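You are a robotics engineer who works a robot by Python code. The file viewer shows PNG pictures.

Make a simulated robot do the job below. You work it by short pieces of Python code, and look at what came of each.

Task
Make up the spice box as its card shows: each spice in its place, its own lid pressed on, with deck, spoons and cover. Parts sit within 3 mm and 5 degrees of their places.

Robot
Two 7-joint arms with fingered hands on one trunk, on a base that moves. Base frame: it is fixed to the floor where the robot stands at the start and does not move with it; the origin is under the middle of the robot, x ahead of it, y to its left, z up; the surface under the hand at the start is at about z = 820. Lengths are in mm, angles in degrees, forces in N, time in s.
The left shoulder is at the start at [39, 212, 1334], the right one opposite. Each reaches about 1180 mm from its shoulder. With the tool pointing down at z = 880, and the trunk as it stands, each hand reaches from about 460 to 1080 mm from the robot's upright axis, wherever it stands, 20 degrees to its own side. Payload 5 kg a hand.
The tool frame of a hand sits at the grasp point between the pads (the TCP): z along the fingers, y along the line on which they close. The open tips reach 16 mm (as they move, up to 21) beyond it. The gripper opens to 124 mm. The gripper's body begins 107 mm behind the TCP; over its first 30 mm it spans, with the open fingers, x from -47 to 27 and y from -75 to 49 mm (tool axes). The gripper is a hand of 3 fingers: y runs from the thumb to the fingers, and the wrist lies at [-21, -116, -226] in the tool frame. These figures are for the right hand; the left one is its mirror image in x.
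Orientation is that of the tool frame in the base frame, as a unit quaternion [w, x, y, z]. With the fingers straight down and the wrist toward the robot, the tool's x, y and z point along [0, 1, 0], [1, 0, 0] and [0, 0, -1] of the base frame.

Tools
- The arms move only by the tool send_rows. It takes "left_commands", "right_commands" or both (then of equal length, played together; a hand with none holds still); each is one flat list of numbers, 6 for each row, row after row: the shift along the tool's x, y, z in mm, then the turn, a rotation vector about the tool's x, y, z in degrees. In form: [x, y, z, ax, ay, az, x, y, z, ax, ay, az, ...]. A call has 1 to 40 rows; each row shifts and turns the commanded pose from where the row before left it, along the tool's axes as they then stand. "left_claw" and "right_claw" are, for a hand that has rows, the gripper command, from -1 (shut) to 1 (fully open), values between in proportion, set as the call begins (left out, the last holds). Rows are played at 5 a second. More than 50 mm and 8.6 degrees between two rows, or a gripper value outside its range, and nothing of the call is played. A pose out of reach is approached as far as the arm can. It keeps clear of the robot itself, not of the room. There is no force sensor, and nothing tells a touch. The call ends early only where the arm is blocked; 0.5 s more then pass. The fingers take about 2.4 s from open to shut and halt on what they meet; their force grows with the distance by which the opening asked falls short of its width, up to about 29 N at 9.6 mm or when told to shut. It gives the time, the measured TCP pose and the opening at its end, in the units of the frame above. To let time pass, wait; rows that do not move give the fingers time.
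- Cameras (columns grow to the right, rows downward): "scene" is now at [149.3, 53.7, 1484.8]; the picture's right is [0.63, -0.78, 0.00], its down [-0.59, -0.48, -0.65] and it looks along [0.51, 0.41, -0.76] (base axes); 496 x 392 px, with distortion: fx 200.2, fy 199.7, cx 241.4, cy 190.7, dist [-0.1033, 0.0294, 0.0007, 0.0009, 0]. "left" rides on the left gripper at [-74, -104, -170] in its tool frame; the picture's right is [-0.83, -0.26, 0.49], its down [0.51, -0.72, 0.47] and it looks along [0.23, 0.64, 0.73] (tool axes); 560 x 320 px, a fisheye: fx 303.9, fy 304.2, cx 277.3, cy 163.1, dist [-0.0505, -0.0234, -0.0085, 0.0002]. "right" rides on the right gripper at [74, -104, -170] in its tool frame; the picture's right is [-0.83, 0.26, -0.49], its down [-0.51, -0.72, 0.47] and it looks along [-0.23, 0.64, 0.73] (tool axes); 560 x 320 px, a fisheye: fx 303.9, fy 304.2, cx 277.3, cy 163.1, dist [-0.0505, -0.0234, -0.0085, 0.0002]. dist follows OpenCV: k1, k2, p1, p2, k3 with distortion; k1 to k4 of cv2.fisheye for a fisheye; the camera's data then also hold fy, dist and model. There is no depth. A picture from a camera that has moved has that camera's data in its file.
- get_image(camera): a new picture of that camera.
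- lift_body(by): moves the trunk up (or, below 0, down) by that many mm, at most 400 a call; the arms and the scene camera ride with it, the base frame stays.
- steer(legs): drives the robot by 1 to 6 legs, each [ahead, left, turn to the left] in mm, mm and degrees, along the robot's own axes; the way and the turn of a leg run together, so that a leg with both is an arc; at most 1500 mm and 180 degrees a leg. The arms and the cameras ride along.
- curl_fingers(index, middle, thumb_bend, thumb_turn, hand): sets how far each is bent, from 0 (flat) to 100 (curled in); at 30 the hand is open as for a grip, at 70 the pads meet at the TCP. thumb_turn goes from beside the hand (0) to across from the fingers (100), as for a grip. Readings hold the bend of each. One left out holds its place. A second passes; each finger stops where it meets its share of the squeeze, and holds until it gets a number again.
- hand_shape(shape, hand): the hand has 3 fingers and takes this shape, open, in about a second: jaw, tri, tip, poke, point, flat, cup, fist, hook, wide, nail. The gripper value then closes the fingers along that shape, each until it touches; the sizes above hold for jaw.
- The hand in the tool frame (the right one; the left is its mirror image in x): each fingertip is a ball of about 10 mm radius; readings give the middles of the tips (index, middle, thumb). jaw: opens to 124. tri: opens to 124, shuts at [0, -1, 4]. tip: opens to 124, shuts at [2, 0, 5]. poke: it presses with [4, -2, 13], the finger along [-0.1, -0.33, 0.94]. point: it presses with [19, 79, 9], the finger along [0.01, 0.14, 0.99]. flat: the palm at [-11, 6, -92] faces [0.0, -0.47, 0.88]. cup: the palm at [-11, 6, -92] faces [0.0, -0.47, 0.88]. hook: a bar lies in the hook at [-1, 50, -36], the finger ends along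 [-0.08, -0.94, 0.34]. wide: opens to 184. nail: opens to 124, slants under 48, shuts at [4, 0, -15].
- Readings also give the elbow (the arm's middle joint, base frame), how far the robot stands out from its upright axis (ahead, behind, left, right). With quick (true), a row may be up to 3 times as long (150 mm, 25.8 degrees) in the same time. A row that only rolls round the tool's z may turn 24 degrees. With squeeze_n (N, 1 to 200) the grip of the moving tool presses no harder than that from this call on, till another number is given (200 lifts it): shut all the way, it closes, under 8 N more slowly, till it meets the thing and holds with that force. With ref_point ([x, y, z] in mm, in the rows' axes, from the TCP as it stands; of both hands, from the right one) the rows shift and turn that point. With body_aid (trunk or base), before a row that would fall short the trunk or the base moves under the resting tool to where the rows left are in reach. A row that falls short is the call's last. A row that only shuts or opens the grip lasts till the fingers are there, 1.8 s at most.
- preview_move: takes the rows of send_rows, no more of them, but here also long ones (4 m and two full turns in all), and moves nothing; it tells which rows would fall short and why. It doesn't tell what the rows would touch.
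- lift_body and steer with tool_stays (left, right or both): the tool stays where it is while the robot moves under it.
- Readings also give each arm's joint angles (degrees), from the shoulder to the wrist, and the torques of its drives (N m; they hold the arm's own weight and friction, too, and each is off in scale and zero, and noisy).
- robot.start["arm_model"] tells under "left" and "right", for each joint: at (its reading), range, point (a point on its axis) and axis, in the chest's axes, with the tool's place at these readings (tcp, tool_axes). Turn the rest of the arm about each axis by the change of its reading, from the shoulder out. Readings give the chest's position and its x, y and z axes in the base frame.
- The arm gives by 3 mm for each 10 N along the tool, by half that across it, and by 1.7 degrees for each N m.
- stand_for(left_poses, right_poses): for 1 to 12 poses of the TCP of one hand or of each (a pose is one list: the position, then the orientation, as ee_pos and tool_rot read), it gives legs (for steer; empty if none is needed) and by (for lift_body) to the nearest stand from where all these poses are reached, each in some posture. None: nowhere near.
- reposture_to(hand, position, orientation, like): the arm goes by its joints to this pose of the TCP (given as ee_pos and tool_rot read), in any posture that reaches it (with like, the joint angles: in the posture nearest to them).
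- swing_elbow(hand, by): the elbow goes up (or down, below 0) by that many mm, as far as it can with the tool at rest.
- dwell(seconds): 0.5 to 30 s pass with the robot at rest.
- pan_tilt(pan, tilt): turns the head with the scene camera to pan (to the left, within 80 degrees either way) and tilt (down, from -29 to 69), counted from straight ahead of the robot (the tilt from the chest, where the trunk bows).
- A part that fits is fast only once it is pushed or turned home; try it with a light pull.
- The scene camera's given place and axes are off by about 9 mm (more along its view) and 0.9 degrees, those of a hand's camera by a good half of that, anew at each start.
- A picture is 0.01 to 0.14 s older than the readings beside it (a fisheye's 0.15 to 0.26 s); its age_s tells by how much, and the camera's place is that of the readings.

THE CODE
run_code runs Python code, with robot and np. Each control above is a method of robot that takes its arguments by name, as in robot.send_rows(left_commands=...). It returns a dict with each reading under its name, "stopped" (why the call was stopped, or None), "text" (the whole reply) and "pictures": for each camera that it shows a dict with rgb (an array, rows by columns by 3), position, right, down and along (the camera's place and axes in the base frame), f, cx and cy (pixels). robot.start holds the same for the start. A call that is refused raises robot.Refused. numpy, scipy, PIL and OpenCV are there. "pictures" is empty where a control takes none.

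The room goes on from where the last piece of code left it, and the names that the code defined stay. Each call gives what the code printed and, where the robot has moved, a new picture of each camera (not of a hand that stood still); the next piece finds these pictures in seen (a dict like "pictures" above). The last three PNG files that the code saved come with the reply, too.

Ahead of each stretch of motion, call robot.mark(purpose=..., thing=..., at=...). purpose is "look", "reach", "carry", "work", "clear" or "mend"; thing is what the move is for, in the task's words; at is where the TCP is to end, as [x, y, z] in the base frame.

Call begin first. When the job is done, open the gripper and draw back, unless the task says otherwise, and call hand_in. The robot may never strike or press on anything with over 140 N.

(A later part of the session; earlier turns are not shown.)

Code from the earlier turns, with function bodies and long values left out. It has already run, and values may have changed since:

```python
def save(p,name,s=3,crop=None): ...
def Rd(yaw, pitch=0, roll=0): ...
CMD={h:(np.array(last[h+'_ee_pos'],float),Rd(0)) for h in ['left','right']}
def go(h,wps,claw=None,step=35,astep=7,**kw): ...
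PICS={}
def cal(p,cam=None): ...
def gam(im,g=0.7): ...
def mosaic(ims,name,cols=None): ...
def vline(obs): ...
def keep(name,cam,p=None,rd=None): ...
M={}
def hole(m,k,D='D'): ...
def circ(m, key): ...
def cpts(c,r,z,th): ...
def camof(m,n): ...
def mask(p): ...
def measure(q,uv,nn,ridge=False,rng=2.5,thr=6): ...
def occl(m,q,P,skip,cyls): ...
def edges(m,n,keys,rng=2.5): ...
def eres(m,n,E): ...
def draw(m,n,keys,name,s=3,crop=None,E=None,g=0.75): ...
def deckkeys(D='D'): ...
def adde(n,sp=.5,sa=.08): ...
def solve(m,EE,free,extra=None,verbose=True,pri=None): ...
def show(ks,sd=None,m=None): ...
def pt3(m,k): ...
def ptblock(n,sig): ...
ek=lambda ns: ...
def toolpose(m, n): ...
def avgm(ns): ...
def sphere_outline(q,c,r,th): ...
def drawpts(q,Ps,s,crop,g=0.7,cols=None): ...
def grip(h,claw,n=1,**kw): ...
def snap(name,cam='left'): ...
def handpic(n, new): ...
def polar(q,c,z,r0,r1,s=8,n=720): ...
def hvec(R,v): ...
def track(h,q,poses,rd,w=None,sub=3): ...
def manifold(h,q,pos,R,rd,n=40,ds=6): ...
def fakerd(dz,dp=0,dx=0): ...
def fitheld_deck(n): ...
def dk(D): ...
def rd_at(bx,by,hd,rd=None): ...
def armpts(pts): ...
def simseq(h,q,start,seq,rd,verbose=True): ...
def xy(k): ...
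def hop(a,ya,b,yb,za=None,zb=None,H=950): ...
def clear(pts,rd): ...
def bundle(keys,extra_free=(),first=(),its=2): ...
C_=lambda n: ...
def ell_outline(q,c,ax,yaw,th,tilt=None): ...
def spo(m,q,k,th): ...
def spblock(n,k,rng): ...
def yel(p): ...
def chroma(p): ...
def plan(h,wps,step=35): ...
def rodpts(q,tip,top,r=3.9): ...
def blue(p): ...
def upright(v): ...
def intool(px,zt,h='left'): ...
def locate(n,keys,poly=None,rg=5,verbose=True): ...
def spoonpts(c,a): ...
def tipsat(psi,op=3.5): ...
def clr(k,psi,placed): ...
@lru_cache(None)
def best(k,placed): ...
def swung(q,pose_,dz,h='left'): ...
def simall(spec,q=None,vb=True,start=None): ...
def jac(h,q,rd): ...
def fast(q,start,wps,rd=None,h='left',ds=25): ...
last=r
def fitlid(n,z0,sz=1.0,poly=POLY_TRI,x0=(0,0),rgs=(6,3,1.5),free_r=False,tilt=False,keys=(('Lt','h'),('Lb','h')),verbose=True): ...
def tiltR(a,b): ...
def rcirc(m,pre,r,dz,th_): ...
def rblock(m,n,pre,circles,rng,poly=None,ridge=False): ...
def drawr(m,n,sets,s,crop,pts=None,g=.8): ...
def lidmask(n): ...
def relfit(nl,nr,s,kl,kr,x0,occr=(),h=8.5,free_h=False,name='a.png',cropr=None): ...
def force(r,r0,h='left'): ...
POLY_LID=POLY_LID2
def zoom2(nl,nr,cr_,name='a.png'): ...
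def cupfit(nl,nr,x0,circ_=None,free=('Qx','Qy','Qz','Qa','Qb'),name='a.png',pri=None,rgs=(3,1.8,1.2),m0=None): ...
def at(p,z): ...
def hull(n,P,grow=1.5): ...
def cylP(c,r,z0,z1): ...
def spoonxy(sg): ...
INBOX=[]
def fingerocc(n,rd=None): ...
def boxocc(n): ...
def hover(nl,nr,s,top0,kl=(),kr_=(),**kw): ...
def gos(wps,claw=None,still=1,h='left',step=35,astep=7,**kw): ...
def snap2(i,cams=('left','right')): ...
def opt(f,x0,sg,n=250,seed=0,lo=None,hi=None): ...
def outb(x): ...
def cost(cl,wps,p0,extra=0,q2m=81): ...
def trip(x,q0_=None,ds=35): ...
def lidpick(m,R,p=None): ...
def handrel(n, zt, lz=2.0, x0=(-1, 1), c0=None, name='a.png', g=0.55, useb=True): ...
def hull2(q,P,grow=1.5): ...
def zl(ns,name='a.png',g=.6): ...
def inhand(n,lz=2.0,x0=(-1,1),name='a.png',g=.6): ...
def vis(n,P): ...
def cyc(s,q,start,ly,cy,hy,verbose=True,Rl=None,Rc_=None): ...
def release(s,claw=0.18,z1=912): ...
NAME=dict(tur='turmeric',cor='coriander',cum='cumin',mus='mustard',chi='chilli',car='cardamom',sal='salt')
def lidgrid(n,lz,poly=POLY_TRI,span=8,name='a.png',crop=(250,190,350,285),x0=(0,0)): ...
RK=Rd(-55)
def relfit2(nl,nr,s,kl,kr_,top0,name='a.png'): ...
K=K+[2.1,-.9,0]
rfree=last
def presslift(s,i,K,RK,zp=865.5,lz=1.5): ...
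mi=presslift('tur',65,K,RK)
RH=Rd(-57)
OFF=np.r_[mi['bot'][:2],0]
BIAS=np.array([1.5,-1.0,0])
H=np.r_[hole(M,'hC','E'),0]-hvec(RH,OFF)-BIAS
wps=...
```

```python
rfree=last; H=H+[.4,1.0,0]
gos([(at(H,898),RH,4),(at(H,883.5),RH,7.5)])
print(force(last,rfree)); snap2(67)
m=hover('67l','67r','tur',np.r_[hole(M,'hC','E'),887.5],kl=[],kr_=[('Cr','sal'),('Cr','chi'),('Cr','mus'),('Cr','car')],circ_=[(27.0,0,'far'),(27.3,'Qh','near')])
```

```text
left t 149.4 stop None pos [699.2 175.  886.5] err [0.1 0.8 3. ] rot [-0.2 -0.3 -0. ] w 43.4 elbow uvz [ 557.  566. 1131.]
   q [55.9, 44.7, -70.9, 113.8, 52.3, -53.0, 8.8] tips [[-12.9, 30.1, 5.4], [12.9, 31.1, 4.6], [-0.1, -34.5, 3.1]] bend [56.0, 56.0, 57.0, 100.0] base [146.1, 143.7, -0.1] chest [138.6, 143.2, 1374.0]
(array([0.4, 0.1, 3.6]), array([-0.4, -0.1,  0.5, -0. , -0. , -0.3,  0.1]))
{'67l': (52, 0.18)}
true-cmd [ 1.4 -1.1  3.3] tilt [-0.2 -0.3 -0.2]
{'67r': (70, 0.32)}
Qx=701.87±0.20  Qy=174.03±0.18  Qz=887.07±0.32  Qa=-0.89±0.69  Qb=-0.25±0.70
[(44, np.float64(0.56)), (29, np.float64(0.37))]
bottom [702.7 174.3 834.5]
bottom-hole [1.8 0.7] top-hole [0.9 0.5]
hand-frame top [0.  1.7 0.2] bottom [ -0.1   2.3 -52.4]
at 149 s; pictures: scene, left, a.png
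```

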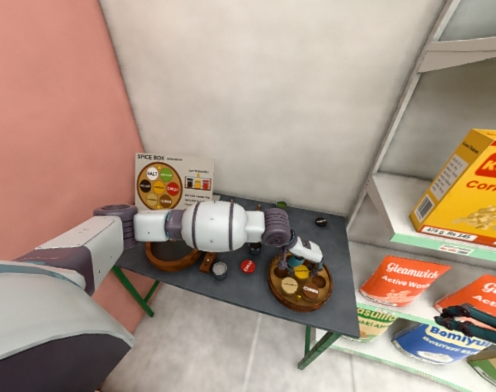

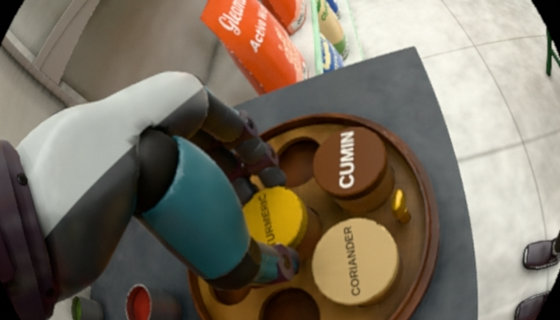

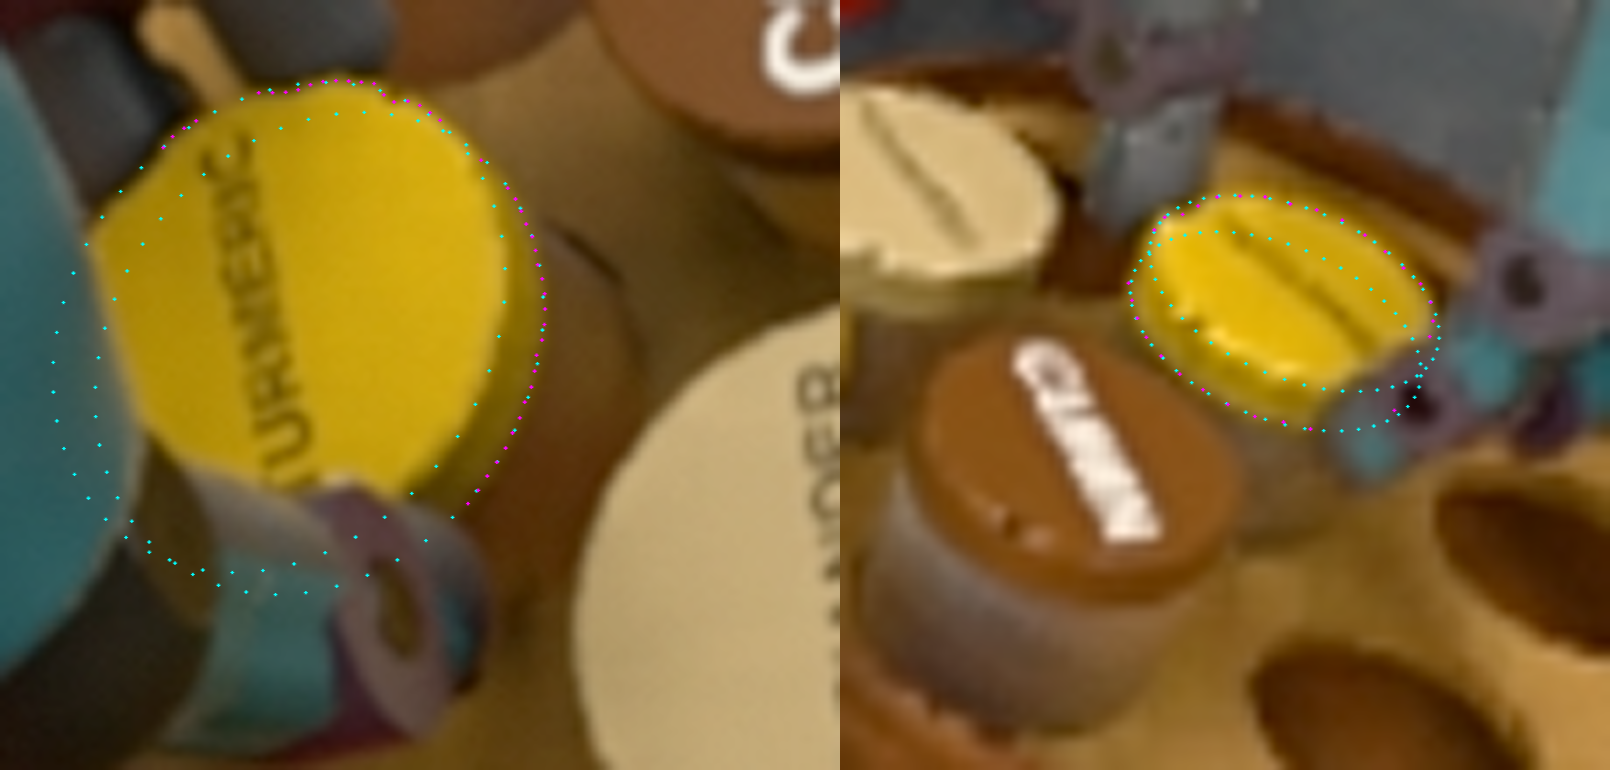

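```python
q0=np.array(last['left_joint angles'])
q,st=cyc('mus',q0,CMD['left'],-50,-15,-14)
def release(s,claw=0.0,z1=912,z0=None):
    p,R=CMD['left']; z0=z0 or last['left_ee_pos'][2]; robot.mark(purpose='clear',thing=NAME[s]+' cup',at=list(at(p,z1)))
    go('left',[(at(p,z0),R,5),(at(p,z0+1),R,4),(at(p,z1),R,14)],claw=claw); INBOX.append(s)
release('tur')
RL=Rd(-50); PL=np.r_[xy('Lmus'),0]-hvec(RL,[-.5,.5,0])-np.array([1.,-.5,0])
robot.mark(purpose='reach',thing='mustard lid',at=list(at(PL,837)))
wps=[(at(H+[25,0,0],926),RH,25),(at(PL+[-35,2,0],920),RL,42),(at(PL,900),RL,22),(at(PL,885),RL,15)]
gos(wps,claw=.18,still=2); snap2(68)
m=lidgrid('68l',838.2-last['left_ee_pos'][2]-1); save(gam(PICS['68r']['rgb'],.75),'b.png',5,crop=(100,10,340,150))
```

```text
mus [ 70.  13. -66.  45.  77. -47. -31.] {'jl': 27, 'q2': 45, 'lsh': 209, 'rsh': 196, 'wall': 293, 'tab': 134, 'body': 164} [ 658.  317. 1159.]
mus [ 49.  59. -64. 115.  34. -55.  47.] {'jl': 27, 'q2': 60, 'lsh': 184, 'rsh': 196, 'wall': 193, 'tab': 112, 'body': 158} [ 492.  667. 1180.]
mus [ 48.  48. -68. 123.  23. -71.  58.] {'jl': 15, 'q2': 61, 'lsh': 180, 'rsh': 332, 'wall': 187, 'tab': 151, 'body': 210} [ 524.  598. 1122.]
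left t 150.7 stop None pos [698.9 175.4 910.9] err [-0.2  1.2 -1.1] rot [-0.  -0.3  0.1] w 60.8 elbow uvz [ 564.  571. 1140.]
   q [57.3, 45.3, -69.9, 115.9, 53.7, -55.2, 9.6] tips [[-12.0, 41.9, 7.2], [12.3, 41.1, 4.6], [0.2, -41.8, 4.1]] bend [50.0, 50.0, 51.0, 100.0] base [146.1, 143.6, -0.1] chest [140.6, 143.7, 1374.8]
left t 153.9 stop None pos [1032.7  156.1  885.7] err [-0.7 -0.5  0.7] rot [ 0.1  0.  -0.1] w 70.8 elbow uvz [ 665.  327. 1167.]
   q [72.0, 16.1, -66.2, 51.0, 75.1, -50.5, -25.3] tips [[-11.8, 46.5, 4.9], [13.7, 46.1, 5.0], [0.2, -47.1, 3.2]] bend [46.0, 47.0, 48.0, 100.0] base [146.1, 143.6, -0.1] chest [141.0, 143.5, 1374.5]
Qx=0.84±0.10  Qy=0.08±0.10
72 0.46
at 154 s; pictures: scene, left, a.png, b.png
```

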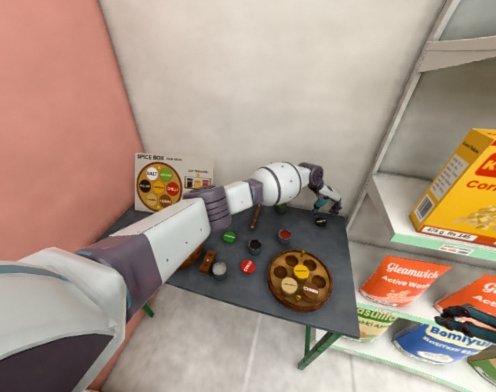

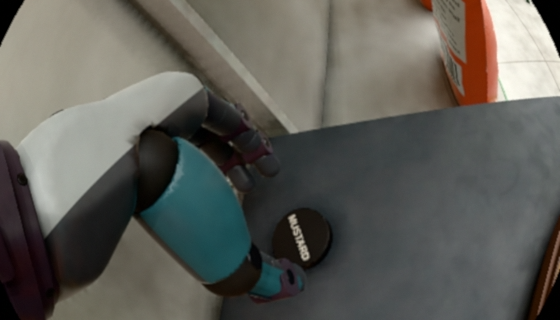

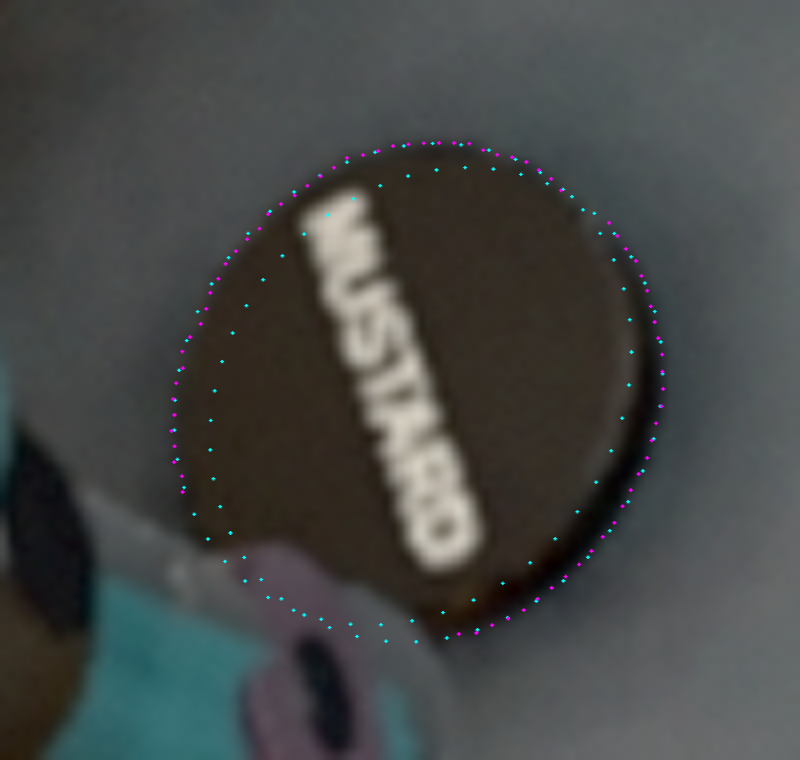

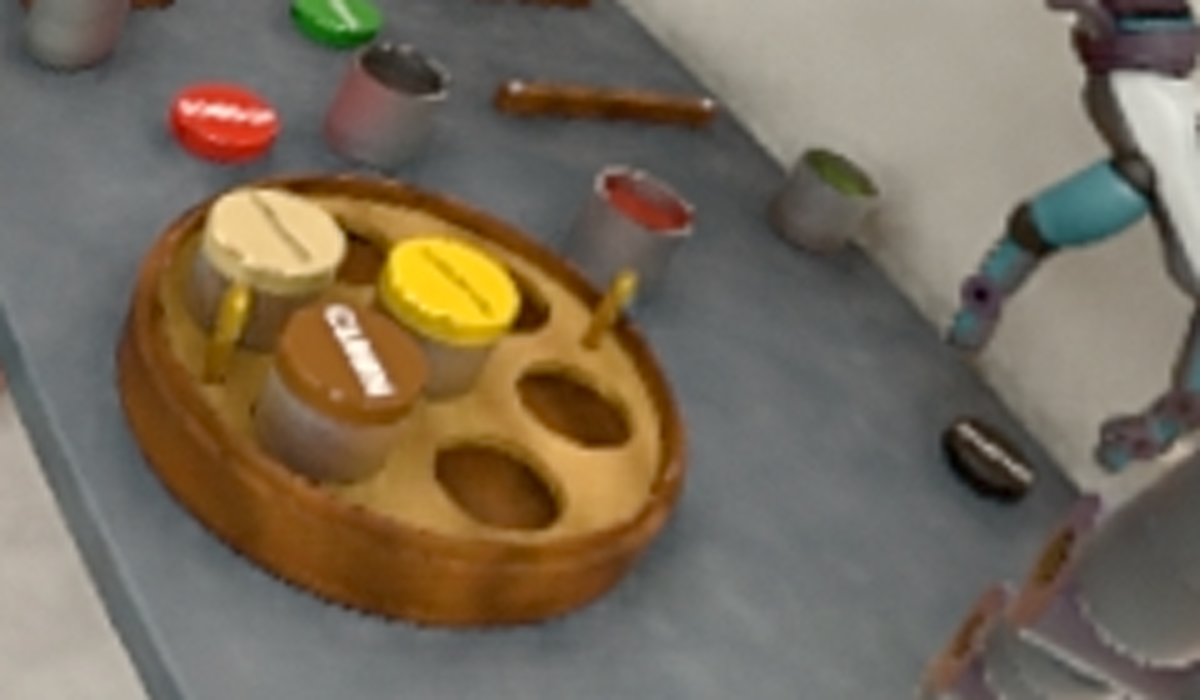

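```python
PL=PL+hvec(RL,[.8,-.3,0])
go('left',[(at(PL,850),RL,18),(at(PL,836.5),RL,7)])
r=grip('left',-1,2,squeeze_n=25)
snap2(69,('left',))
m=lidgrid('69l',1.2,poly=POLY_LID,span=5,crop=(230,170,340,275))
ok=40<last['left_gripper_width']<49
if ok:
    RK=Rd(-15); OFF=np.array([m['Qx']-.4,m['Qy'],0])
    K=np.r_[xy('Cmus'),0]-hvec(RK,OFF)-np.array([1.,-.5,0])
    robot.mark(purpose='carry',thing='mustard lid',at=list(at(K,877)))
    wps=[(at(PL,858),RL,14),(at(PL+[-25,18,0],897),RL,25),(at(PL+[-80,60,0],910),Rd(-42),40),(at(K+[22,-16,0],908),RK,40),(at(K,898),RK,15),(at(K,888),RK,6)]
    gos(wps,still=3); snap2(70)
    o=handrel('70l',last['left_ee_pos'][2]+.7,lz=1.2,x0=(m['Qx'],m['Qy']),name='b.png')
    m=relfit2('70l','70r','mus',[('Cr','chi')],[('Cr','sal'),('Cr','chi'),('Cr','car')],np.r_[xy('Cmus'),890],name='c.png')
```

```text
left t 155.3 stop None pos [1034.4  155.3  837.2] err [ 0.8 -0.5  0.7] rot [ 0.1  0.  -0.1] w 70.8 elbow uvz [ 654.  305. 1150.]
   q [69.6, 13.3, -65.0, 44.9, 75.8, -47.7, -30.4] tips [[-11.8, 46.5, 4.9], [13.7, 46.1, 5.0], [0.2, -47.1, 3.2]] bend [46.0, 47.0, 48.0, 100.0] base [146.1, 143.7, -0.1] chest [140.7, 143.9, 1374.5]
left t 157.0 stop None pos [1034.4  155.4  837.2] err [ 0.8 -0.4  0.7] rot [ 0.1  0.  -0.1] w 45.5 elbow uvz [ 654.  305. 1150.]
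   q [69.6, 13.3, -65.1, 44.9, 75.8, -47.7, -30.4] tips [[-13.2, 30.8, 4.6], [11.9, 30.6, 3.9], [0.5, -35.2, 3.0]] bend [56.0, 57.0, 55.0, 100.0] base [146.1, 143.7, -0.1] chest [140.8, 143.9, 1374.5]
Qx=-0.07±0.17  Qy=0.33±0.11
30 0.52
left t 161.0 stop None pos [744.5 374.2 887.9] err [-0.3 -0.4 -0.1] rot [ 0.1  0.1 -0.2] w 44.3 elbow uvz [ 490.  666. 1173.]
   q [48.1, 59.4, -61.9, 116.3, 35.2, -56.6, 45.5] tips [[-12.9, 30.1, 4.7], [11.9, 30.6, 3.9], [0.5, -35.2, 3.0]] bend [57.0, 57.0, 56.0, 100.0] base [146.1, 143.7, -0.1] chest [140.4, 143.9, 1374.7]
Qx=-1.03±0.19  Qy=0.83±0.14
rim 17 cup-lid (hand frame) [ 1.4 -0.5] sd [0.3 0.2]
foot 22 cup-lid (hand frame) [ 1.3 -0.5] sd [0.2 0.2]
{'70l': (237, 0.26)}
true-cmd [-0.4 -0.7  1.5] tilt [ 0.1  0.2 -0.3]
{'70r': (79, 0.28)}
Qx=747.84±0.56  Qy=375.62±0.15  Qz=885.48±0.67  Qa=0.13±0.79  Qb=0.59±0.87
cup-lid base [-2.4 -1.1  0. ] hand [-2.  -1.6 -0. ] [np.float64(0.76), np.float64(0.66)] lid in hand [ 2.9  2.5 -4. ]
at 161 s; pictures: scene, left, a.png, b.png, c.png
```

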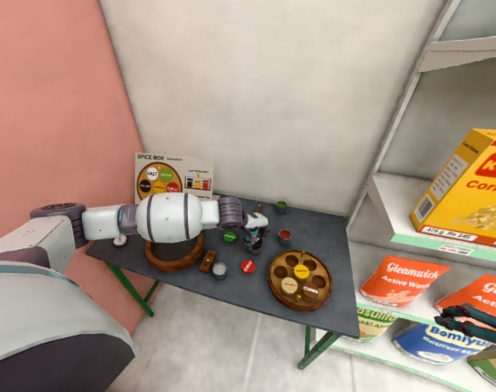

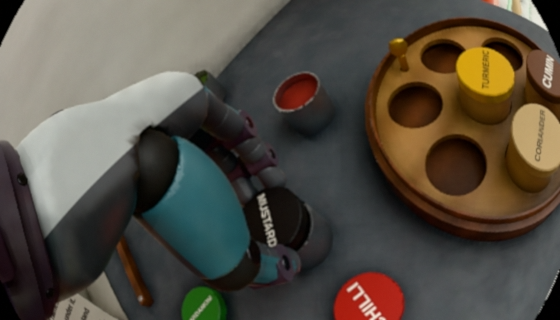

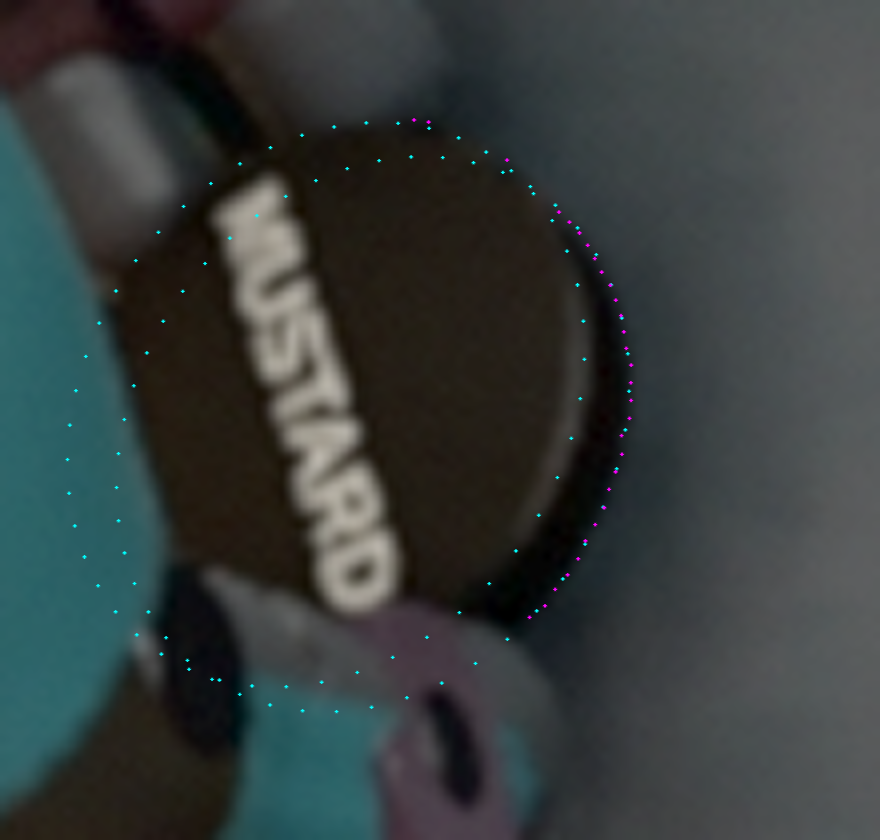

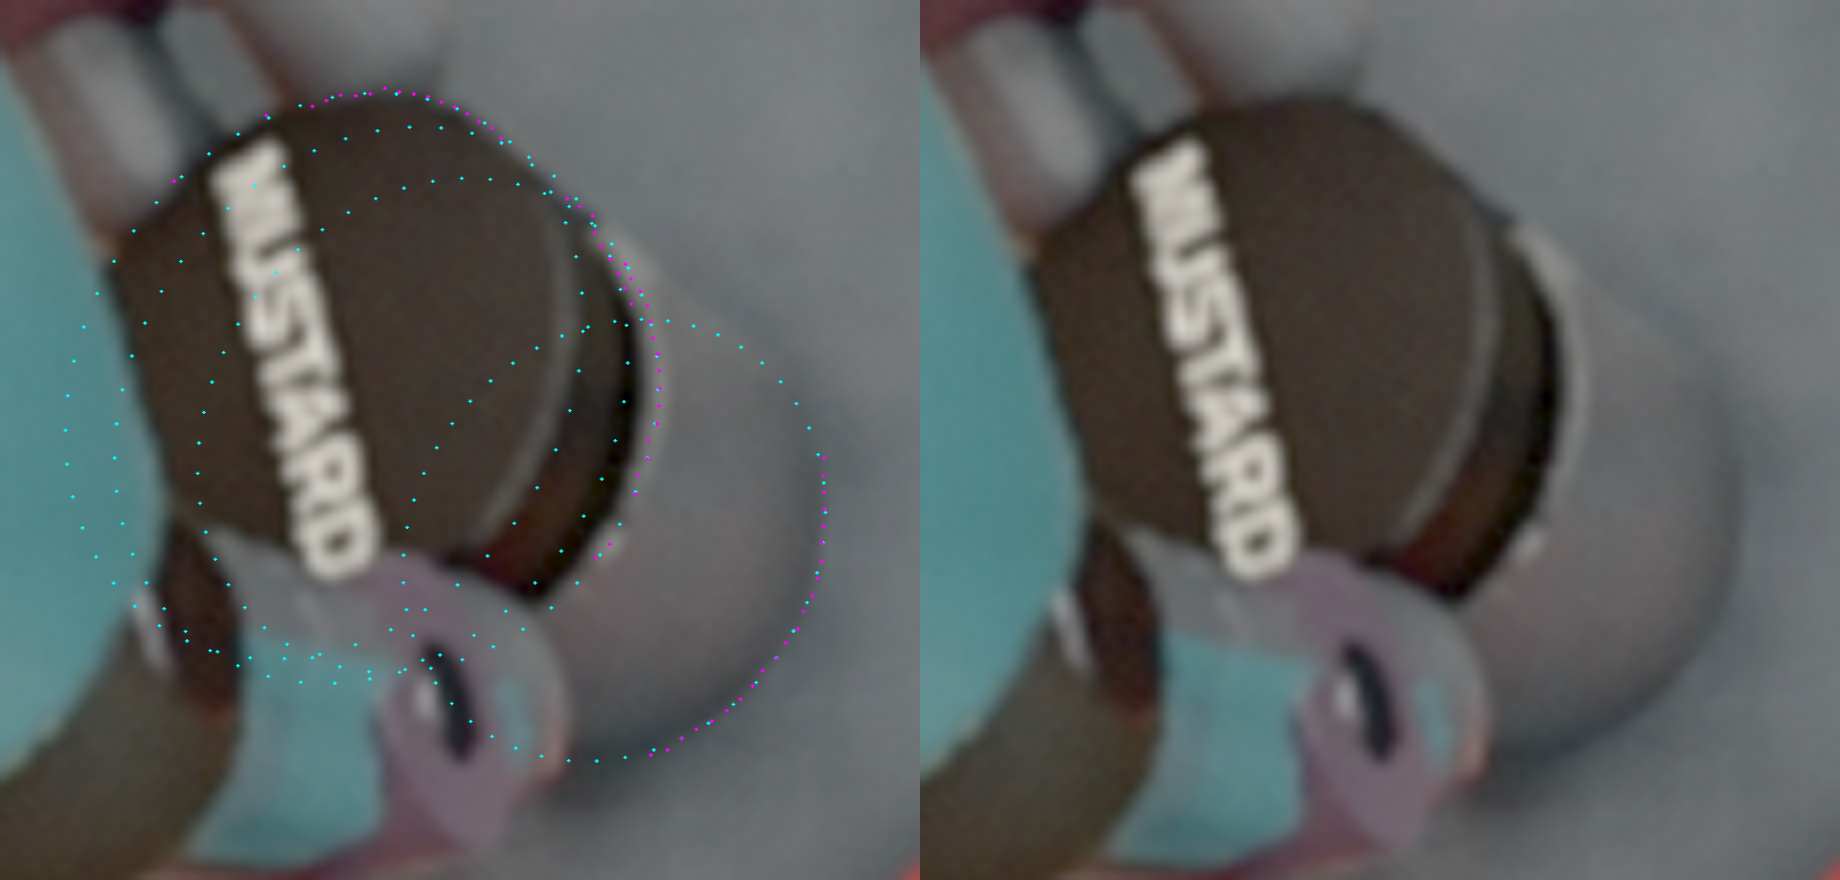

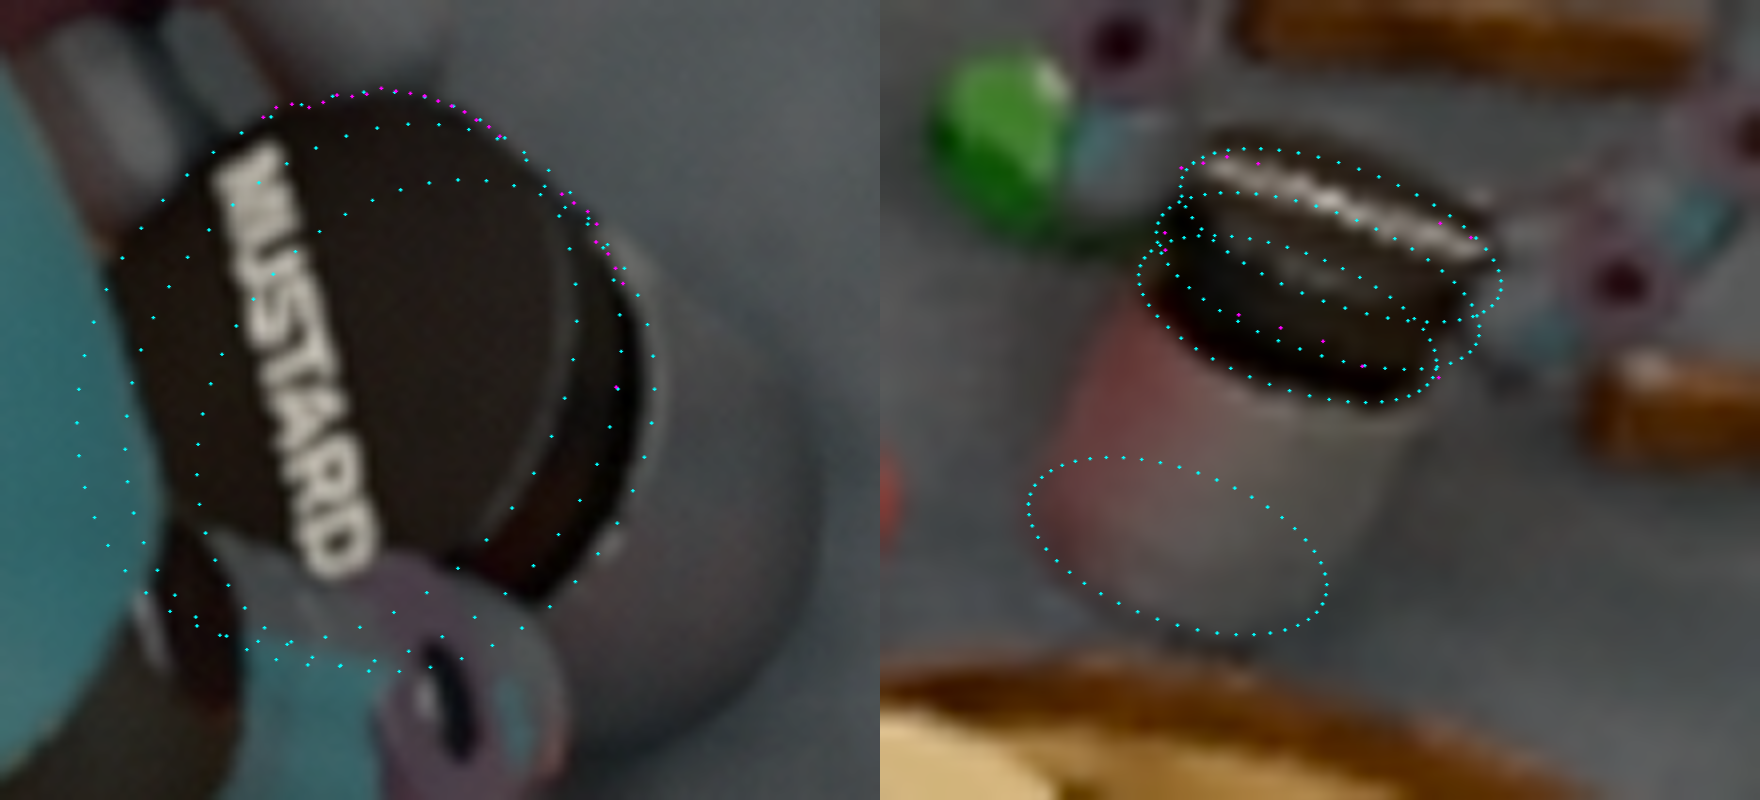

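```python
K=K+hvec(RK,[1.5,-.1,0]); rfree=last
robot.mark(purpose='work',thing='mustard lid',at=list(at(K,877)))
gos([(at(K,884),RK,4),(at(K,875),RK,4.5)])
print(force(last,rfree)); snap2(71); zoom2('71l','71r',(140,0))
```

```text
left t 162.2 stop None pos [746.2 374.1 875.3] err [-0.1 -0.   0.3] rot [ 0.1 -0.2 -0.4] w 44.3 elbow uvz [ 489.  660. 1163.]
   q [47.4, 58.8, -62.1, 115.1, 34.3, -55.6, 45.4] tips [[-12.9, 30.1, 4.7], [11.9, 30.6, 3.9], [-1.2, -34.6, 3.1]] bend [57.0, 57.0, 56.0, 100.0] base [146.1, 143.7, -0.1] chest [138.6, 145.3, 1373.8]
(array([-0.3,  0.6,  5.1]), array([ 0. ,  0.1, -0.1,  0. , -0. ,  0.2,  0.2]))
at 162 s; pictures: scene, left, a.png
```

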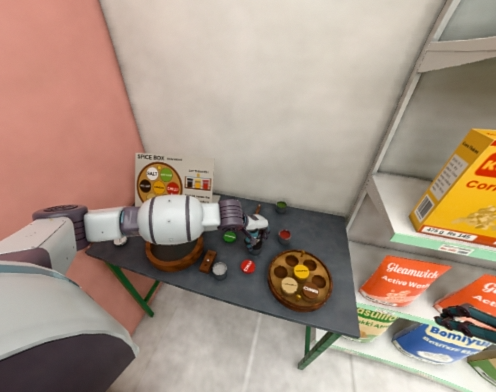

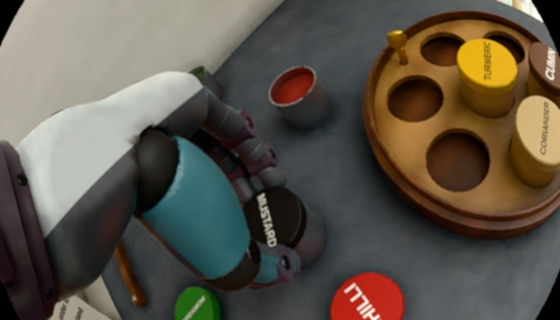

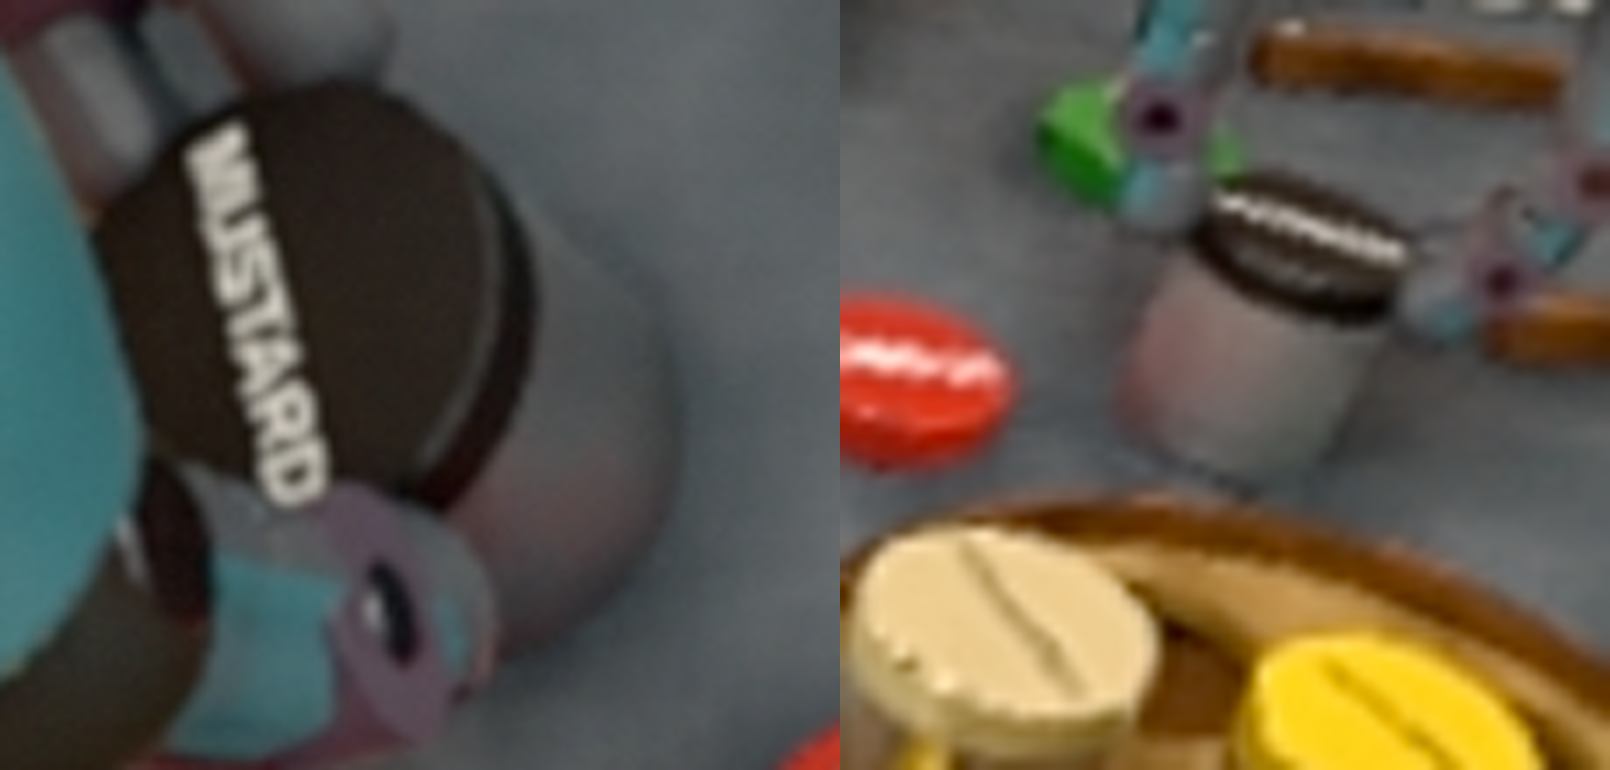

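```python
mi=presslift('mus',72,K,RK,zp=864,lz=2.2); zoom2('72l','72r',(140,0),'b.png')
```

```text
left t 163.2 stop None pos [746.6 373.9 874.8] err [ 0.3 -0.2 10.8] rot [-0.1 -0.5 -0.3] w 45.1 elbow uvz [ 488.  661. 1168.]
   q [47.7, 58.6, -62.9, 114.5, 34.0, -55.0, 45.8] tips [[-11.7, 28.7, 4.5], [12.9, 29.6, 4.2], [-1.2, -34.6, 3.1]] bend [57.0, 58.0, 56.0, 100.0] base [146.1, 143.7, -0.1] chest [137.0, 142.6, 1374.8]
(array([-3.1,  3.1, 20.5]), array([ 1.5, -0.1, -1.5, -0.1,  0.3, -0.9,  0. ]))
left t 165.2 stop None pos [746.9 373.2 891.8] err [ 0.6 -0.9 -1.2] rot [ 0.1  0.1 -0.4] w 44.3 elbow uvz [ 489.  664. 1170.]
   q [48.6, 59.3, -62.2, 116.2, 35.6, -56.8, 45.5] tips [[-13.2, 29.4, 5.4], [12.2, 30.8, 3.6], [-1.2, -34.6, 3.1]] bend [57.0, 57.0, 57.0, 100.0] base [146.1, 143.7, -0.1] chest [140.1, 144.3, 1374.3]
Qx=-0.65±0.15  Qy=1.64±0.10  Qa=0.90±0.38  Qb=0.67±0.57
bottom [ -1.5   1.  -50.4] 54
at 165 s; pictures: scene, left, a.png, b.png
```

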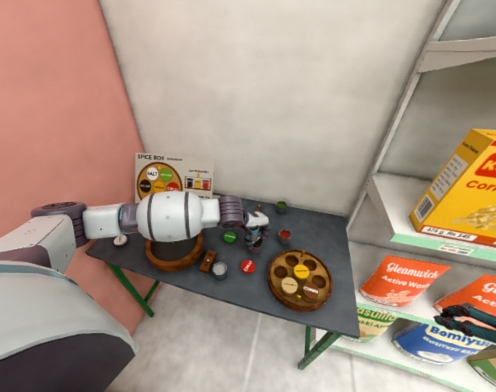

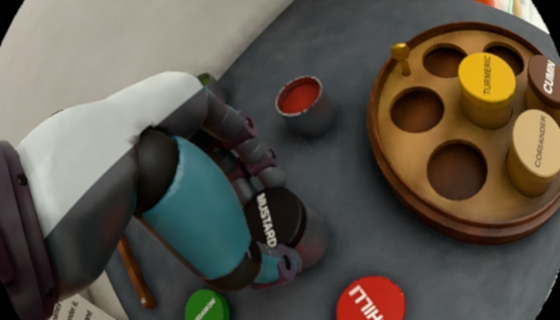

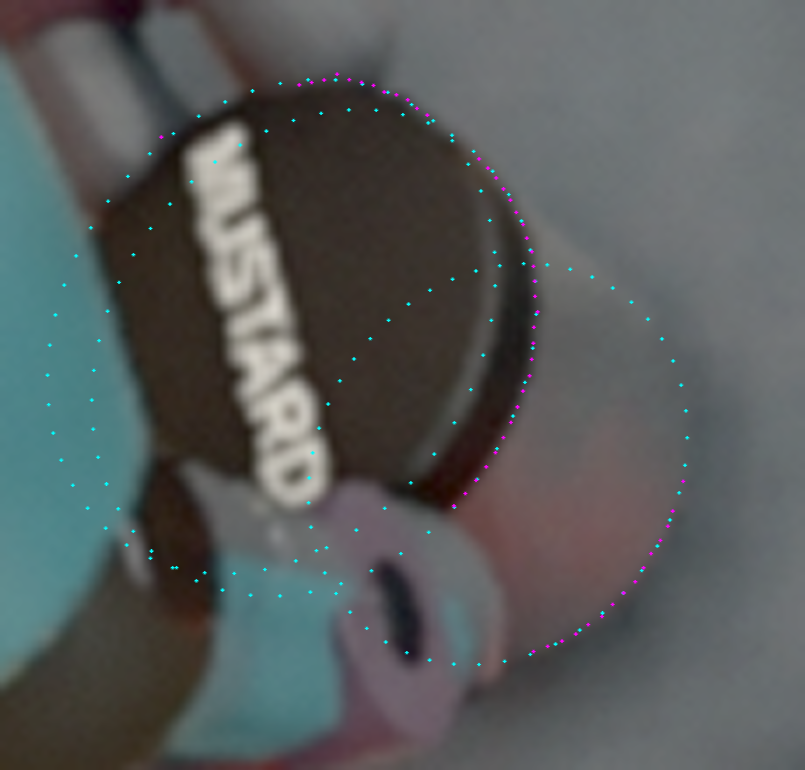

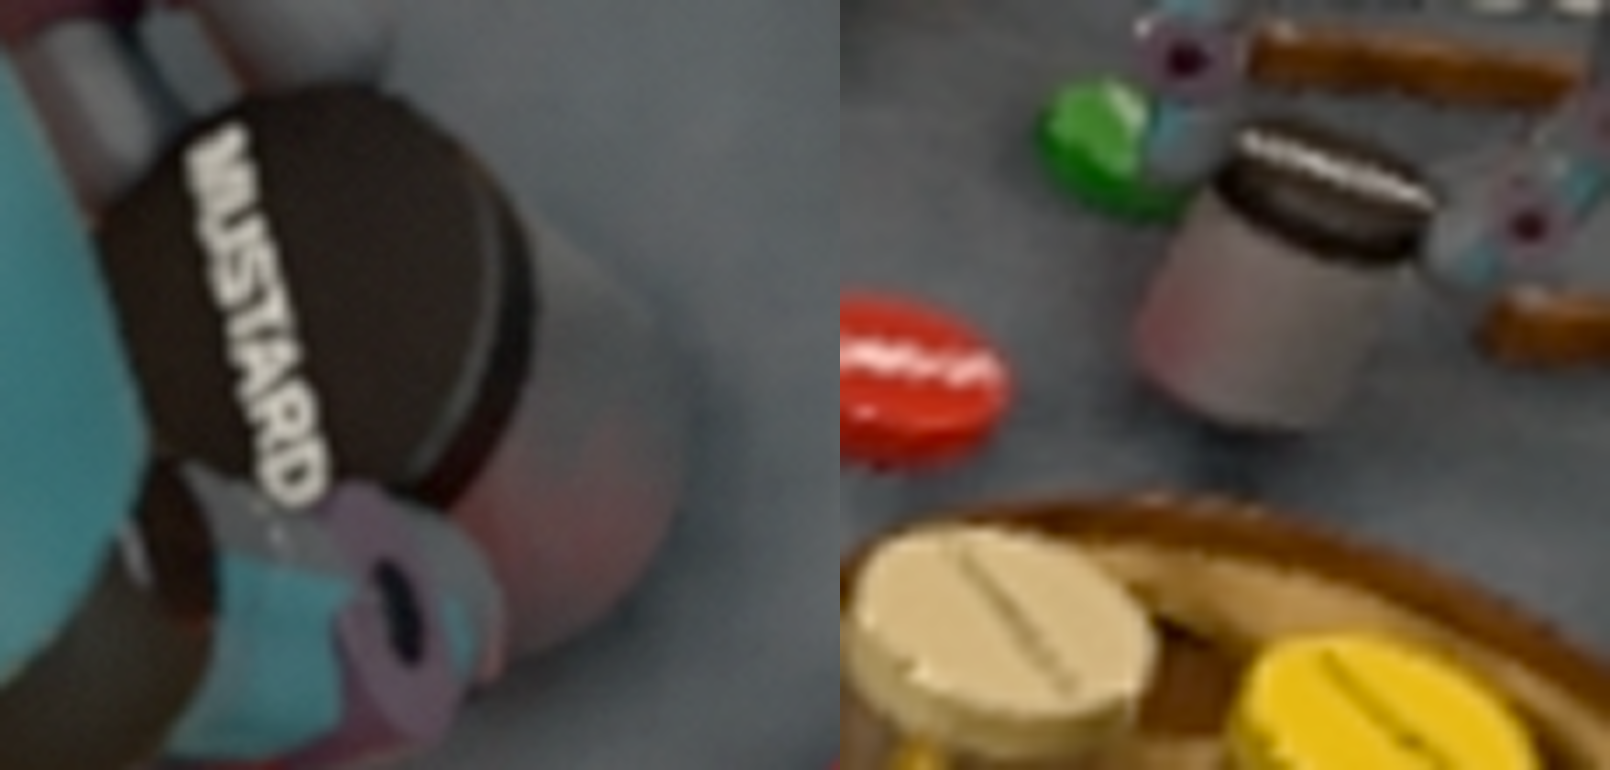

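```python
RH=Rd(-15); OFF=np.r_[mi['bot'][:2],0]; BIAS=np.array([.9,-1.3,0])
H=np.r_[hole(M,'hL','E'),0]-hvec(RH,OFF)-BIAS
wps=[(at(K+[-5,-12,0],918),RK,20),(at(K+[-18,-42,0],930),RK,30),(at(H+[7,17,0],928),RH,32),(at(H,919),RH,16),(at(H,906),RH,7)]
print(fast(last['left_joint angles'],CMD['left'],wps+[(at(H,884),RH)])[:2])
robot.mark(purpose='carry',thing='mustard cup',at=list(at(H,884)))
gos(wps,still=3); snap2(73)
m=hover('73l','73r','mus',np.r_[hole(M,'hL','E'),908.5],kl=[('Cr','chi')],kr_=[('Cr','sal'),('Cr','chi'),('Cr','car')])
mi=inhand('73l',lz=2.2,name='b.png'); tp,tR=toolpose(M,'73l'); print('mono bottom-hole',(tp+hvec(tR,mi['bot']))-np.r_[hole(M,'hL','E'),M['Ez']])
```

```text
(array([ 46.9,  48. , -66. , 123.5,  22.9, -70.9,  56.5]), {'jl': 17, 'q2': 59, 'lsh': 182, 'rsh': 332, 'wall': 195, 'tab': 151, 'body': 211})
left t 168.7 stop None pos [689.4 242.  906.2] err [ 1.3 -0.3  0.2] rot [ 0.1  0.1 -0.4] w 44.2 elbow uvz [ 520.  597. 1114.]
   q [48.5, 48.2, -65.0, 124.9, 25.1, -72.8, 55.8] tips [[-13.2, 29.4, 5.4], [12.2, 30.8, 3.6], [-1.2, -34.6, 3.1]] bend [57.0, 57.0, 57.0, 100.0] base [146.1, 143.7, -0.1] chest [139.7, 143.5, 1373.8]
{'73l': (80, 0.22)}
true-cmd [ 0.8 -1.8  0.5] tilt [ 0.   0.  -0.4]
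{'73r': (83, 0.32)}
Qx=689.30±0.25  Qy=242.34±0.11  Qz=907.61±0.33  Qa=1.74±0.27  Qb=0.33±0.24
[(69, np.float64(0.43)), (36, np.float64(0.57))]
bottom [687.7 242.  855. ]
bottom-hole [-0.2 -0.3] top-hole [ 1.4 -0. ]
hand-frame top [-0.2  1.8  1.1] bottom [ -1.6   1.1 -51.4]
Qx=-0.79±0.13  Qy=1.60±0.10  Qa=1.48±0.29  Qb=0.72±0.22
bottom [ -2.1   0.9 -50.4] 67
mono bottom-hole [-0.7 -0.4  5.6]
at 169 s; pictures: scene, left, a.png, b.png
```

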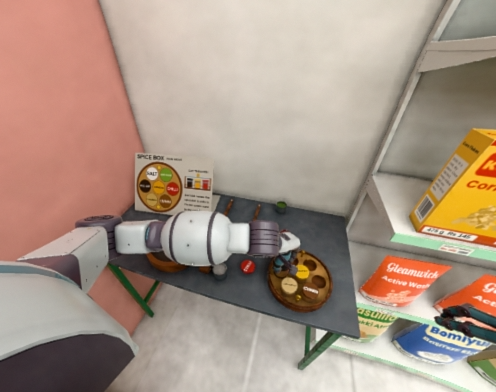

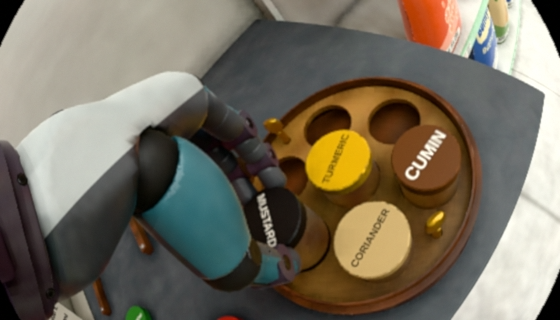

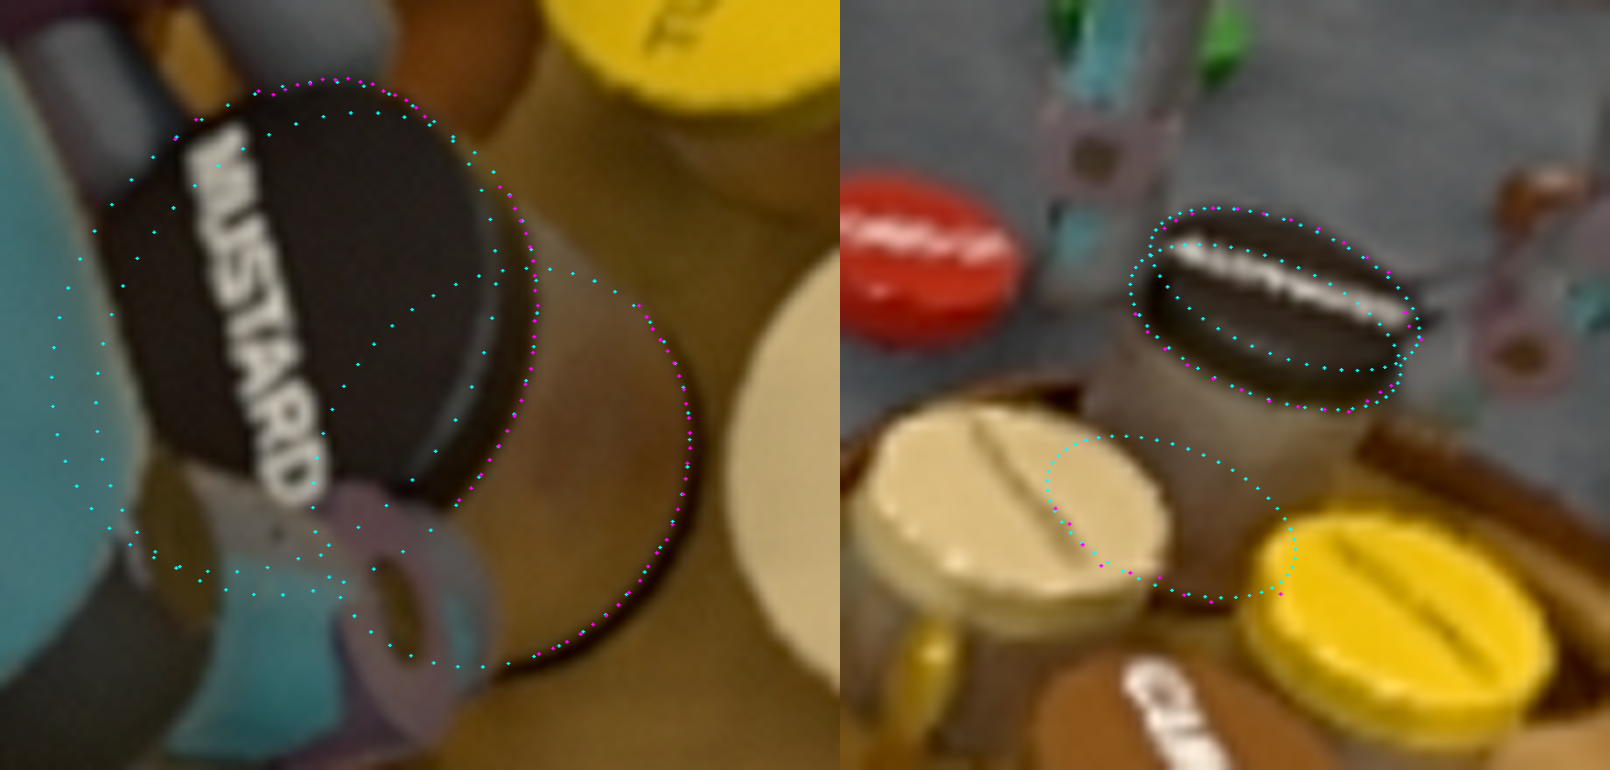

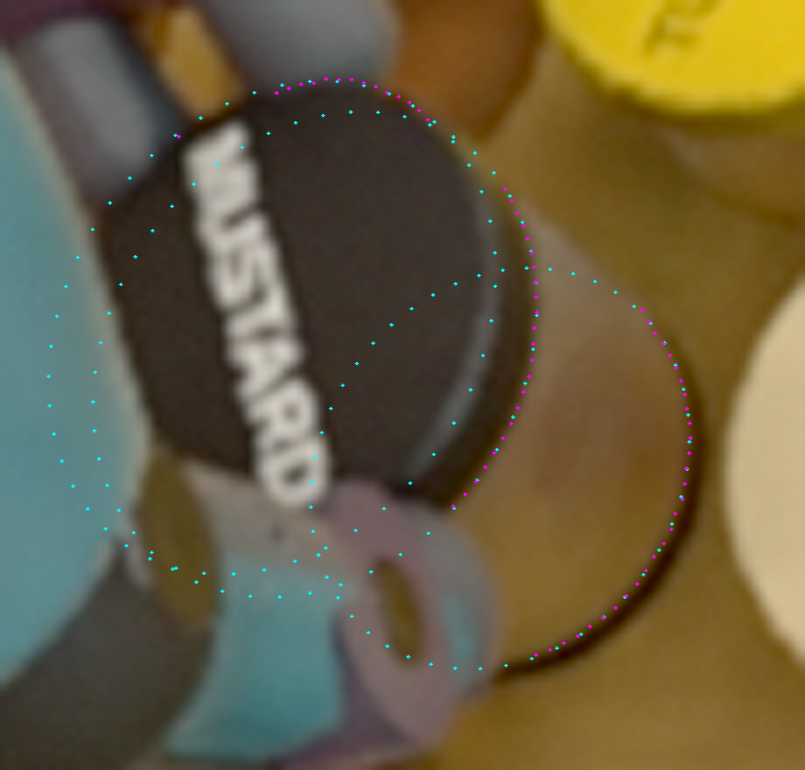

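```python
rfree=last; H=H+[.1,.3,0]
gos([(at(H,898),RH,4),(at(H+[-.4,0,0],883),RH,7.5)]); H=H+[-.4,0,0]
print(force(last,rfree)); snap2(74)
m=hover('74l','74r','mus',np.r_[hole(M,'hL','E'),887.5],kl=[('Cr','chi')],kr_=[('Cr','sal'),('Cr','chi'),('Cr','car')],circ_=[(27.0,0,'far'),(27.3,'Qh','near')])
```

```text
left t 170.2 stop None pos [688.4 242.6 883.7] err [0.6 0.  0.7] rot [ 0.1  0.1 -0.4] w 44.2 elbow uvz [ 513.  596. 1108.]
   q [47.3, 48.2, -66.3, 123.4, 23.2, -70.5, 56.4] tips [[-13.2, 29.4, 5.4], [12.7, 30.4, 4.4], [-1.2, -34.6, 3.1]] bend [57.0, 57.0, 57.0, 100.0] base [146.1, 143.6, -0.1] chest [139.2, 143.3, 1374.2]
(array([ 3.4, -1.4,  2.2]), array([ 0.2,  0.1, -0.5,  0.2, -0.7,  0.1,  0.2]))
{'74l': (75, 0.18)}
true-cmd [ 2.6 -0.9  3.1] tilt [ 0.  -0.2 -0.4]
{'74r': (84, 0.36)}
Qx=694.81±0.40  Qy=244.07±0.14  Qz=881.40±0.57  Qa=-1.66±0.71  Qb=-0.29±1.16
[(44, np.float64(0.61)), (14, np.float64(0.66))]
bottom [696.3 244.3 828.8]
bottom-hole [8.5 2. ] top-hole [6.9 1.7]
hand-frame top [ 3.6  3.5 -4.7] bottom [  4.8   4.1 -57.3]
at 170 s; pictures: scene, left, a.png
```

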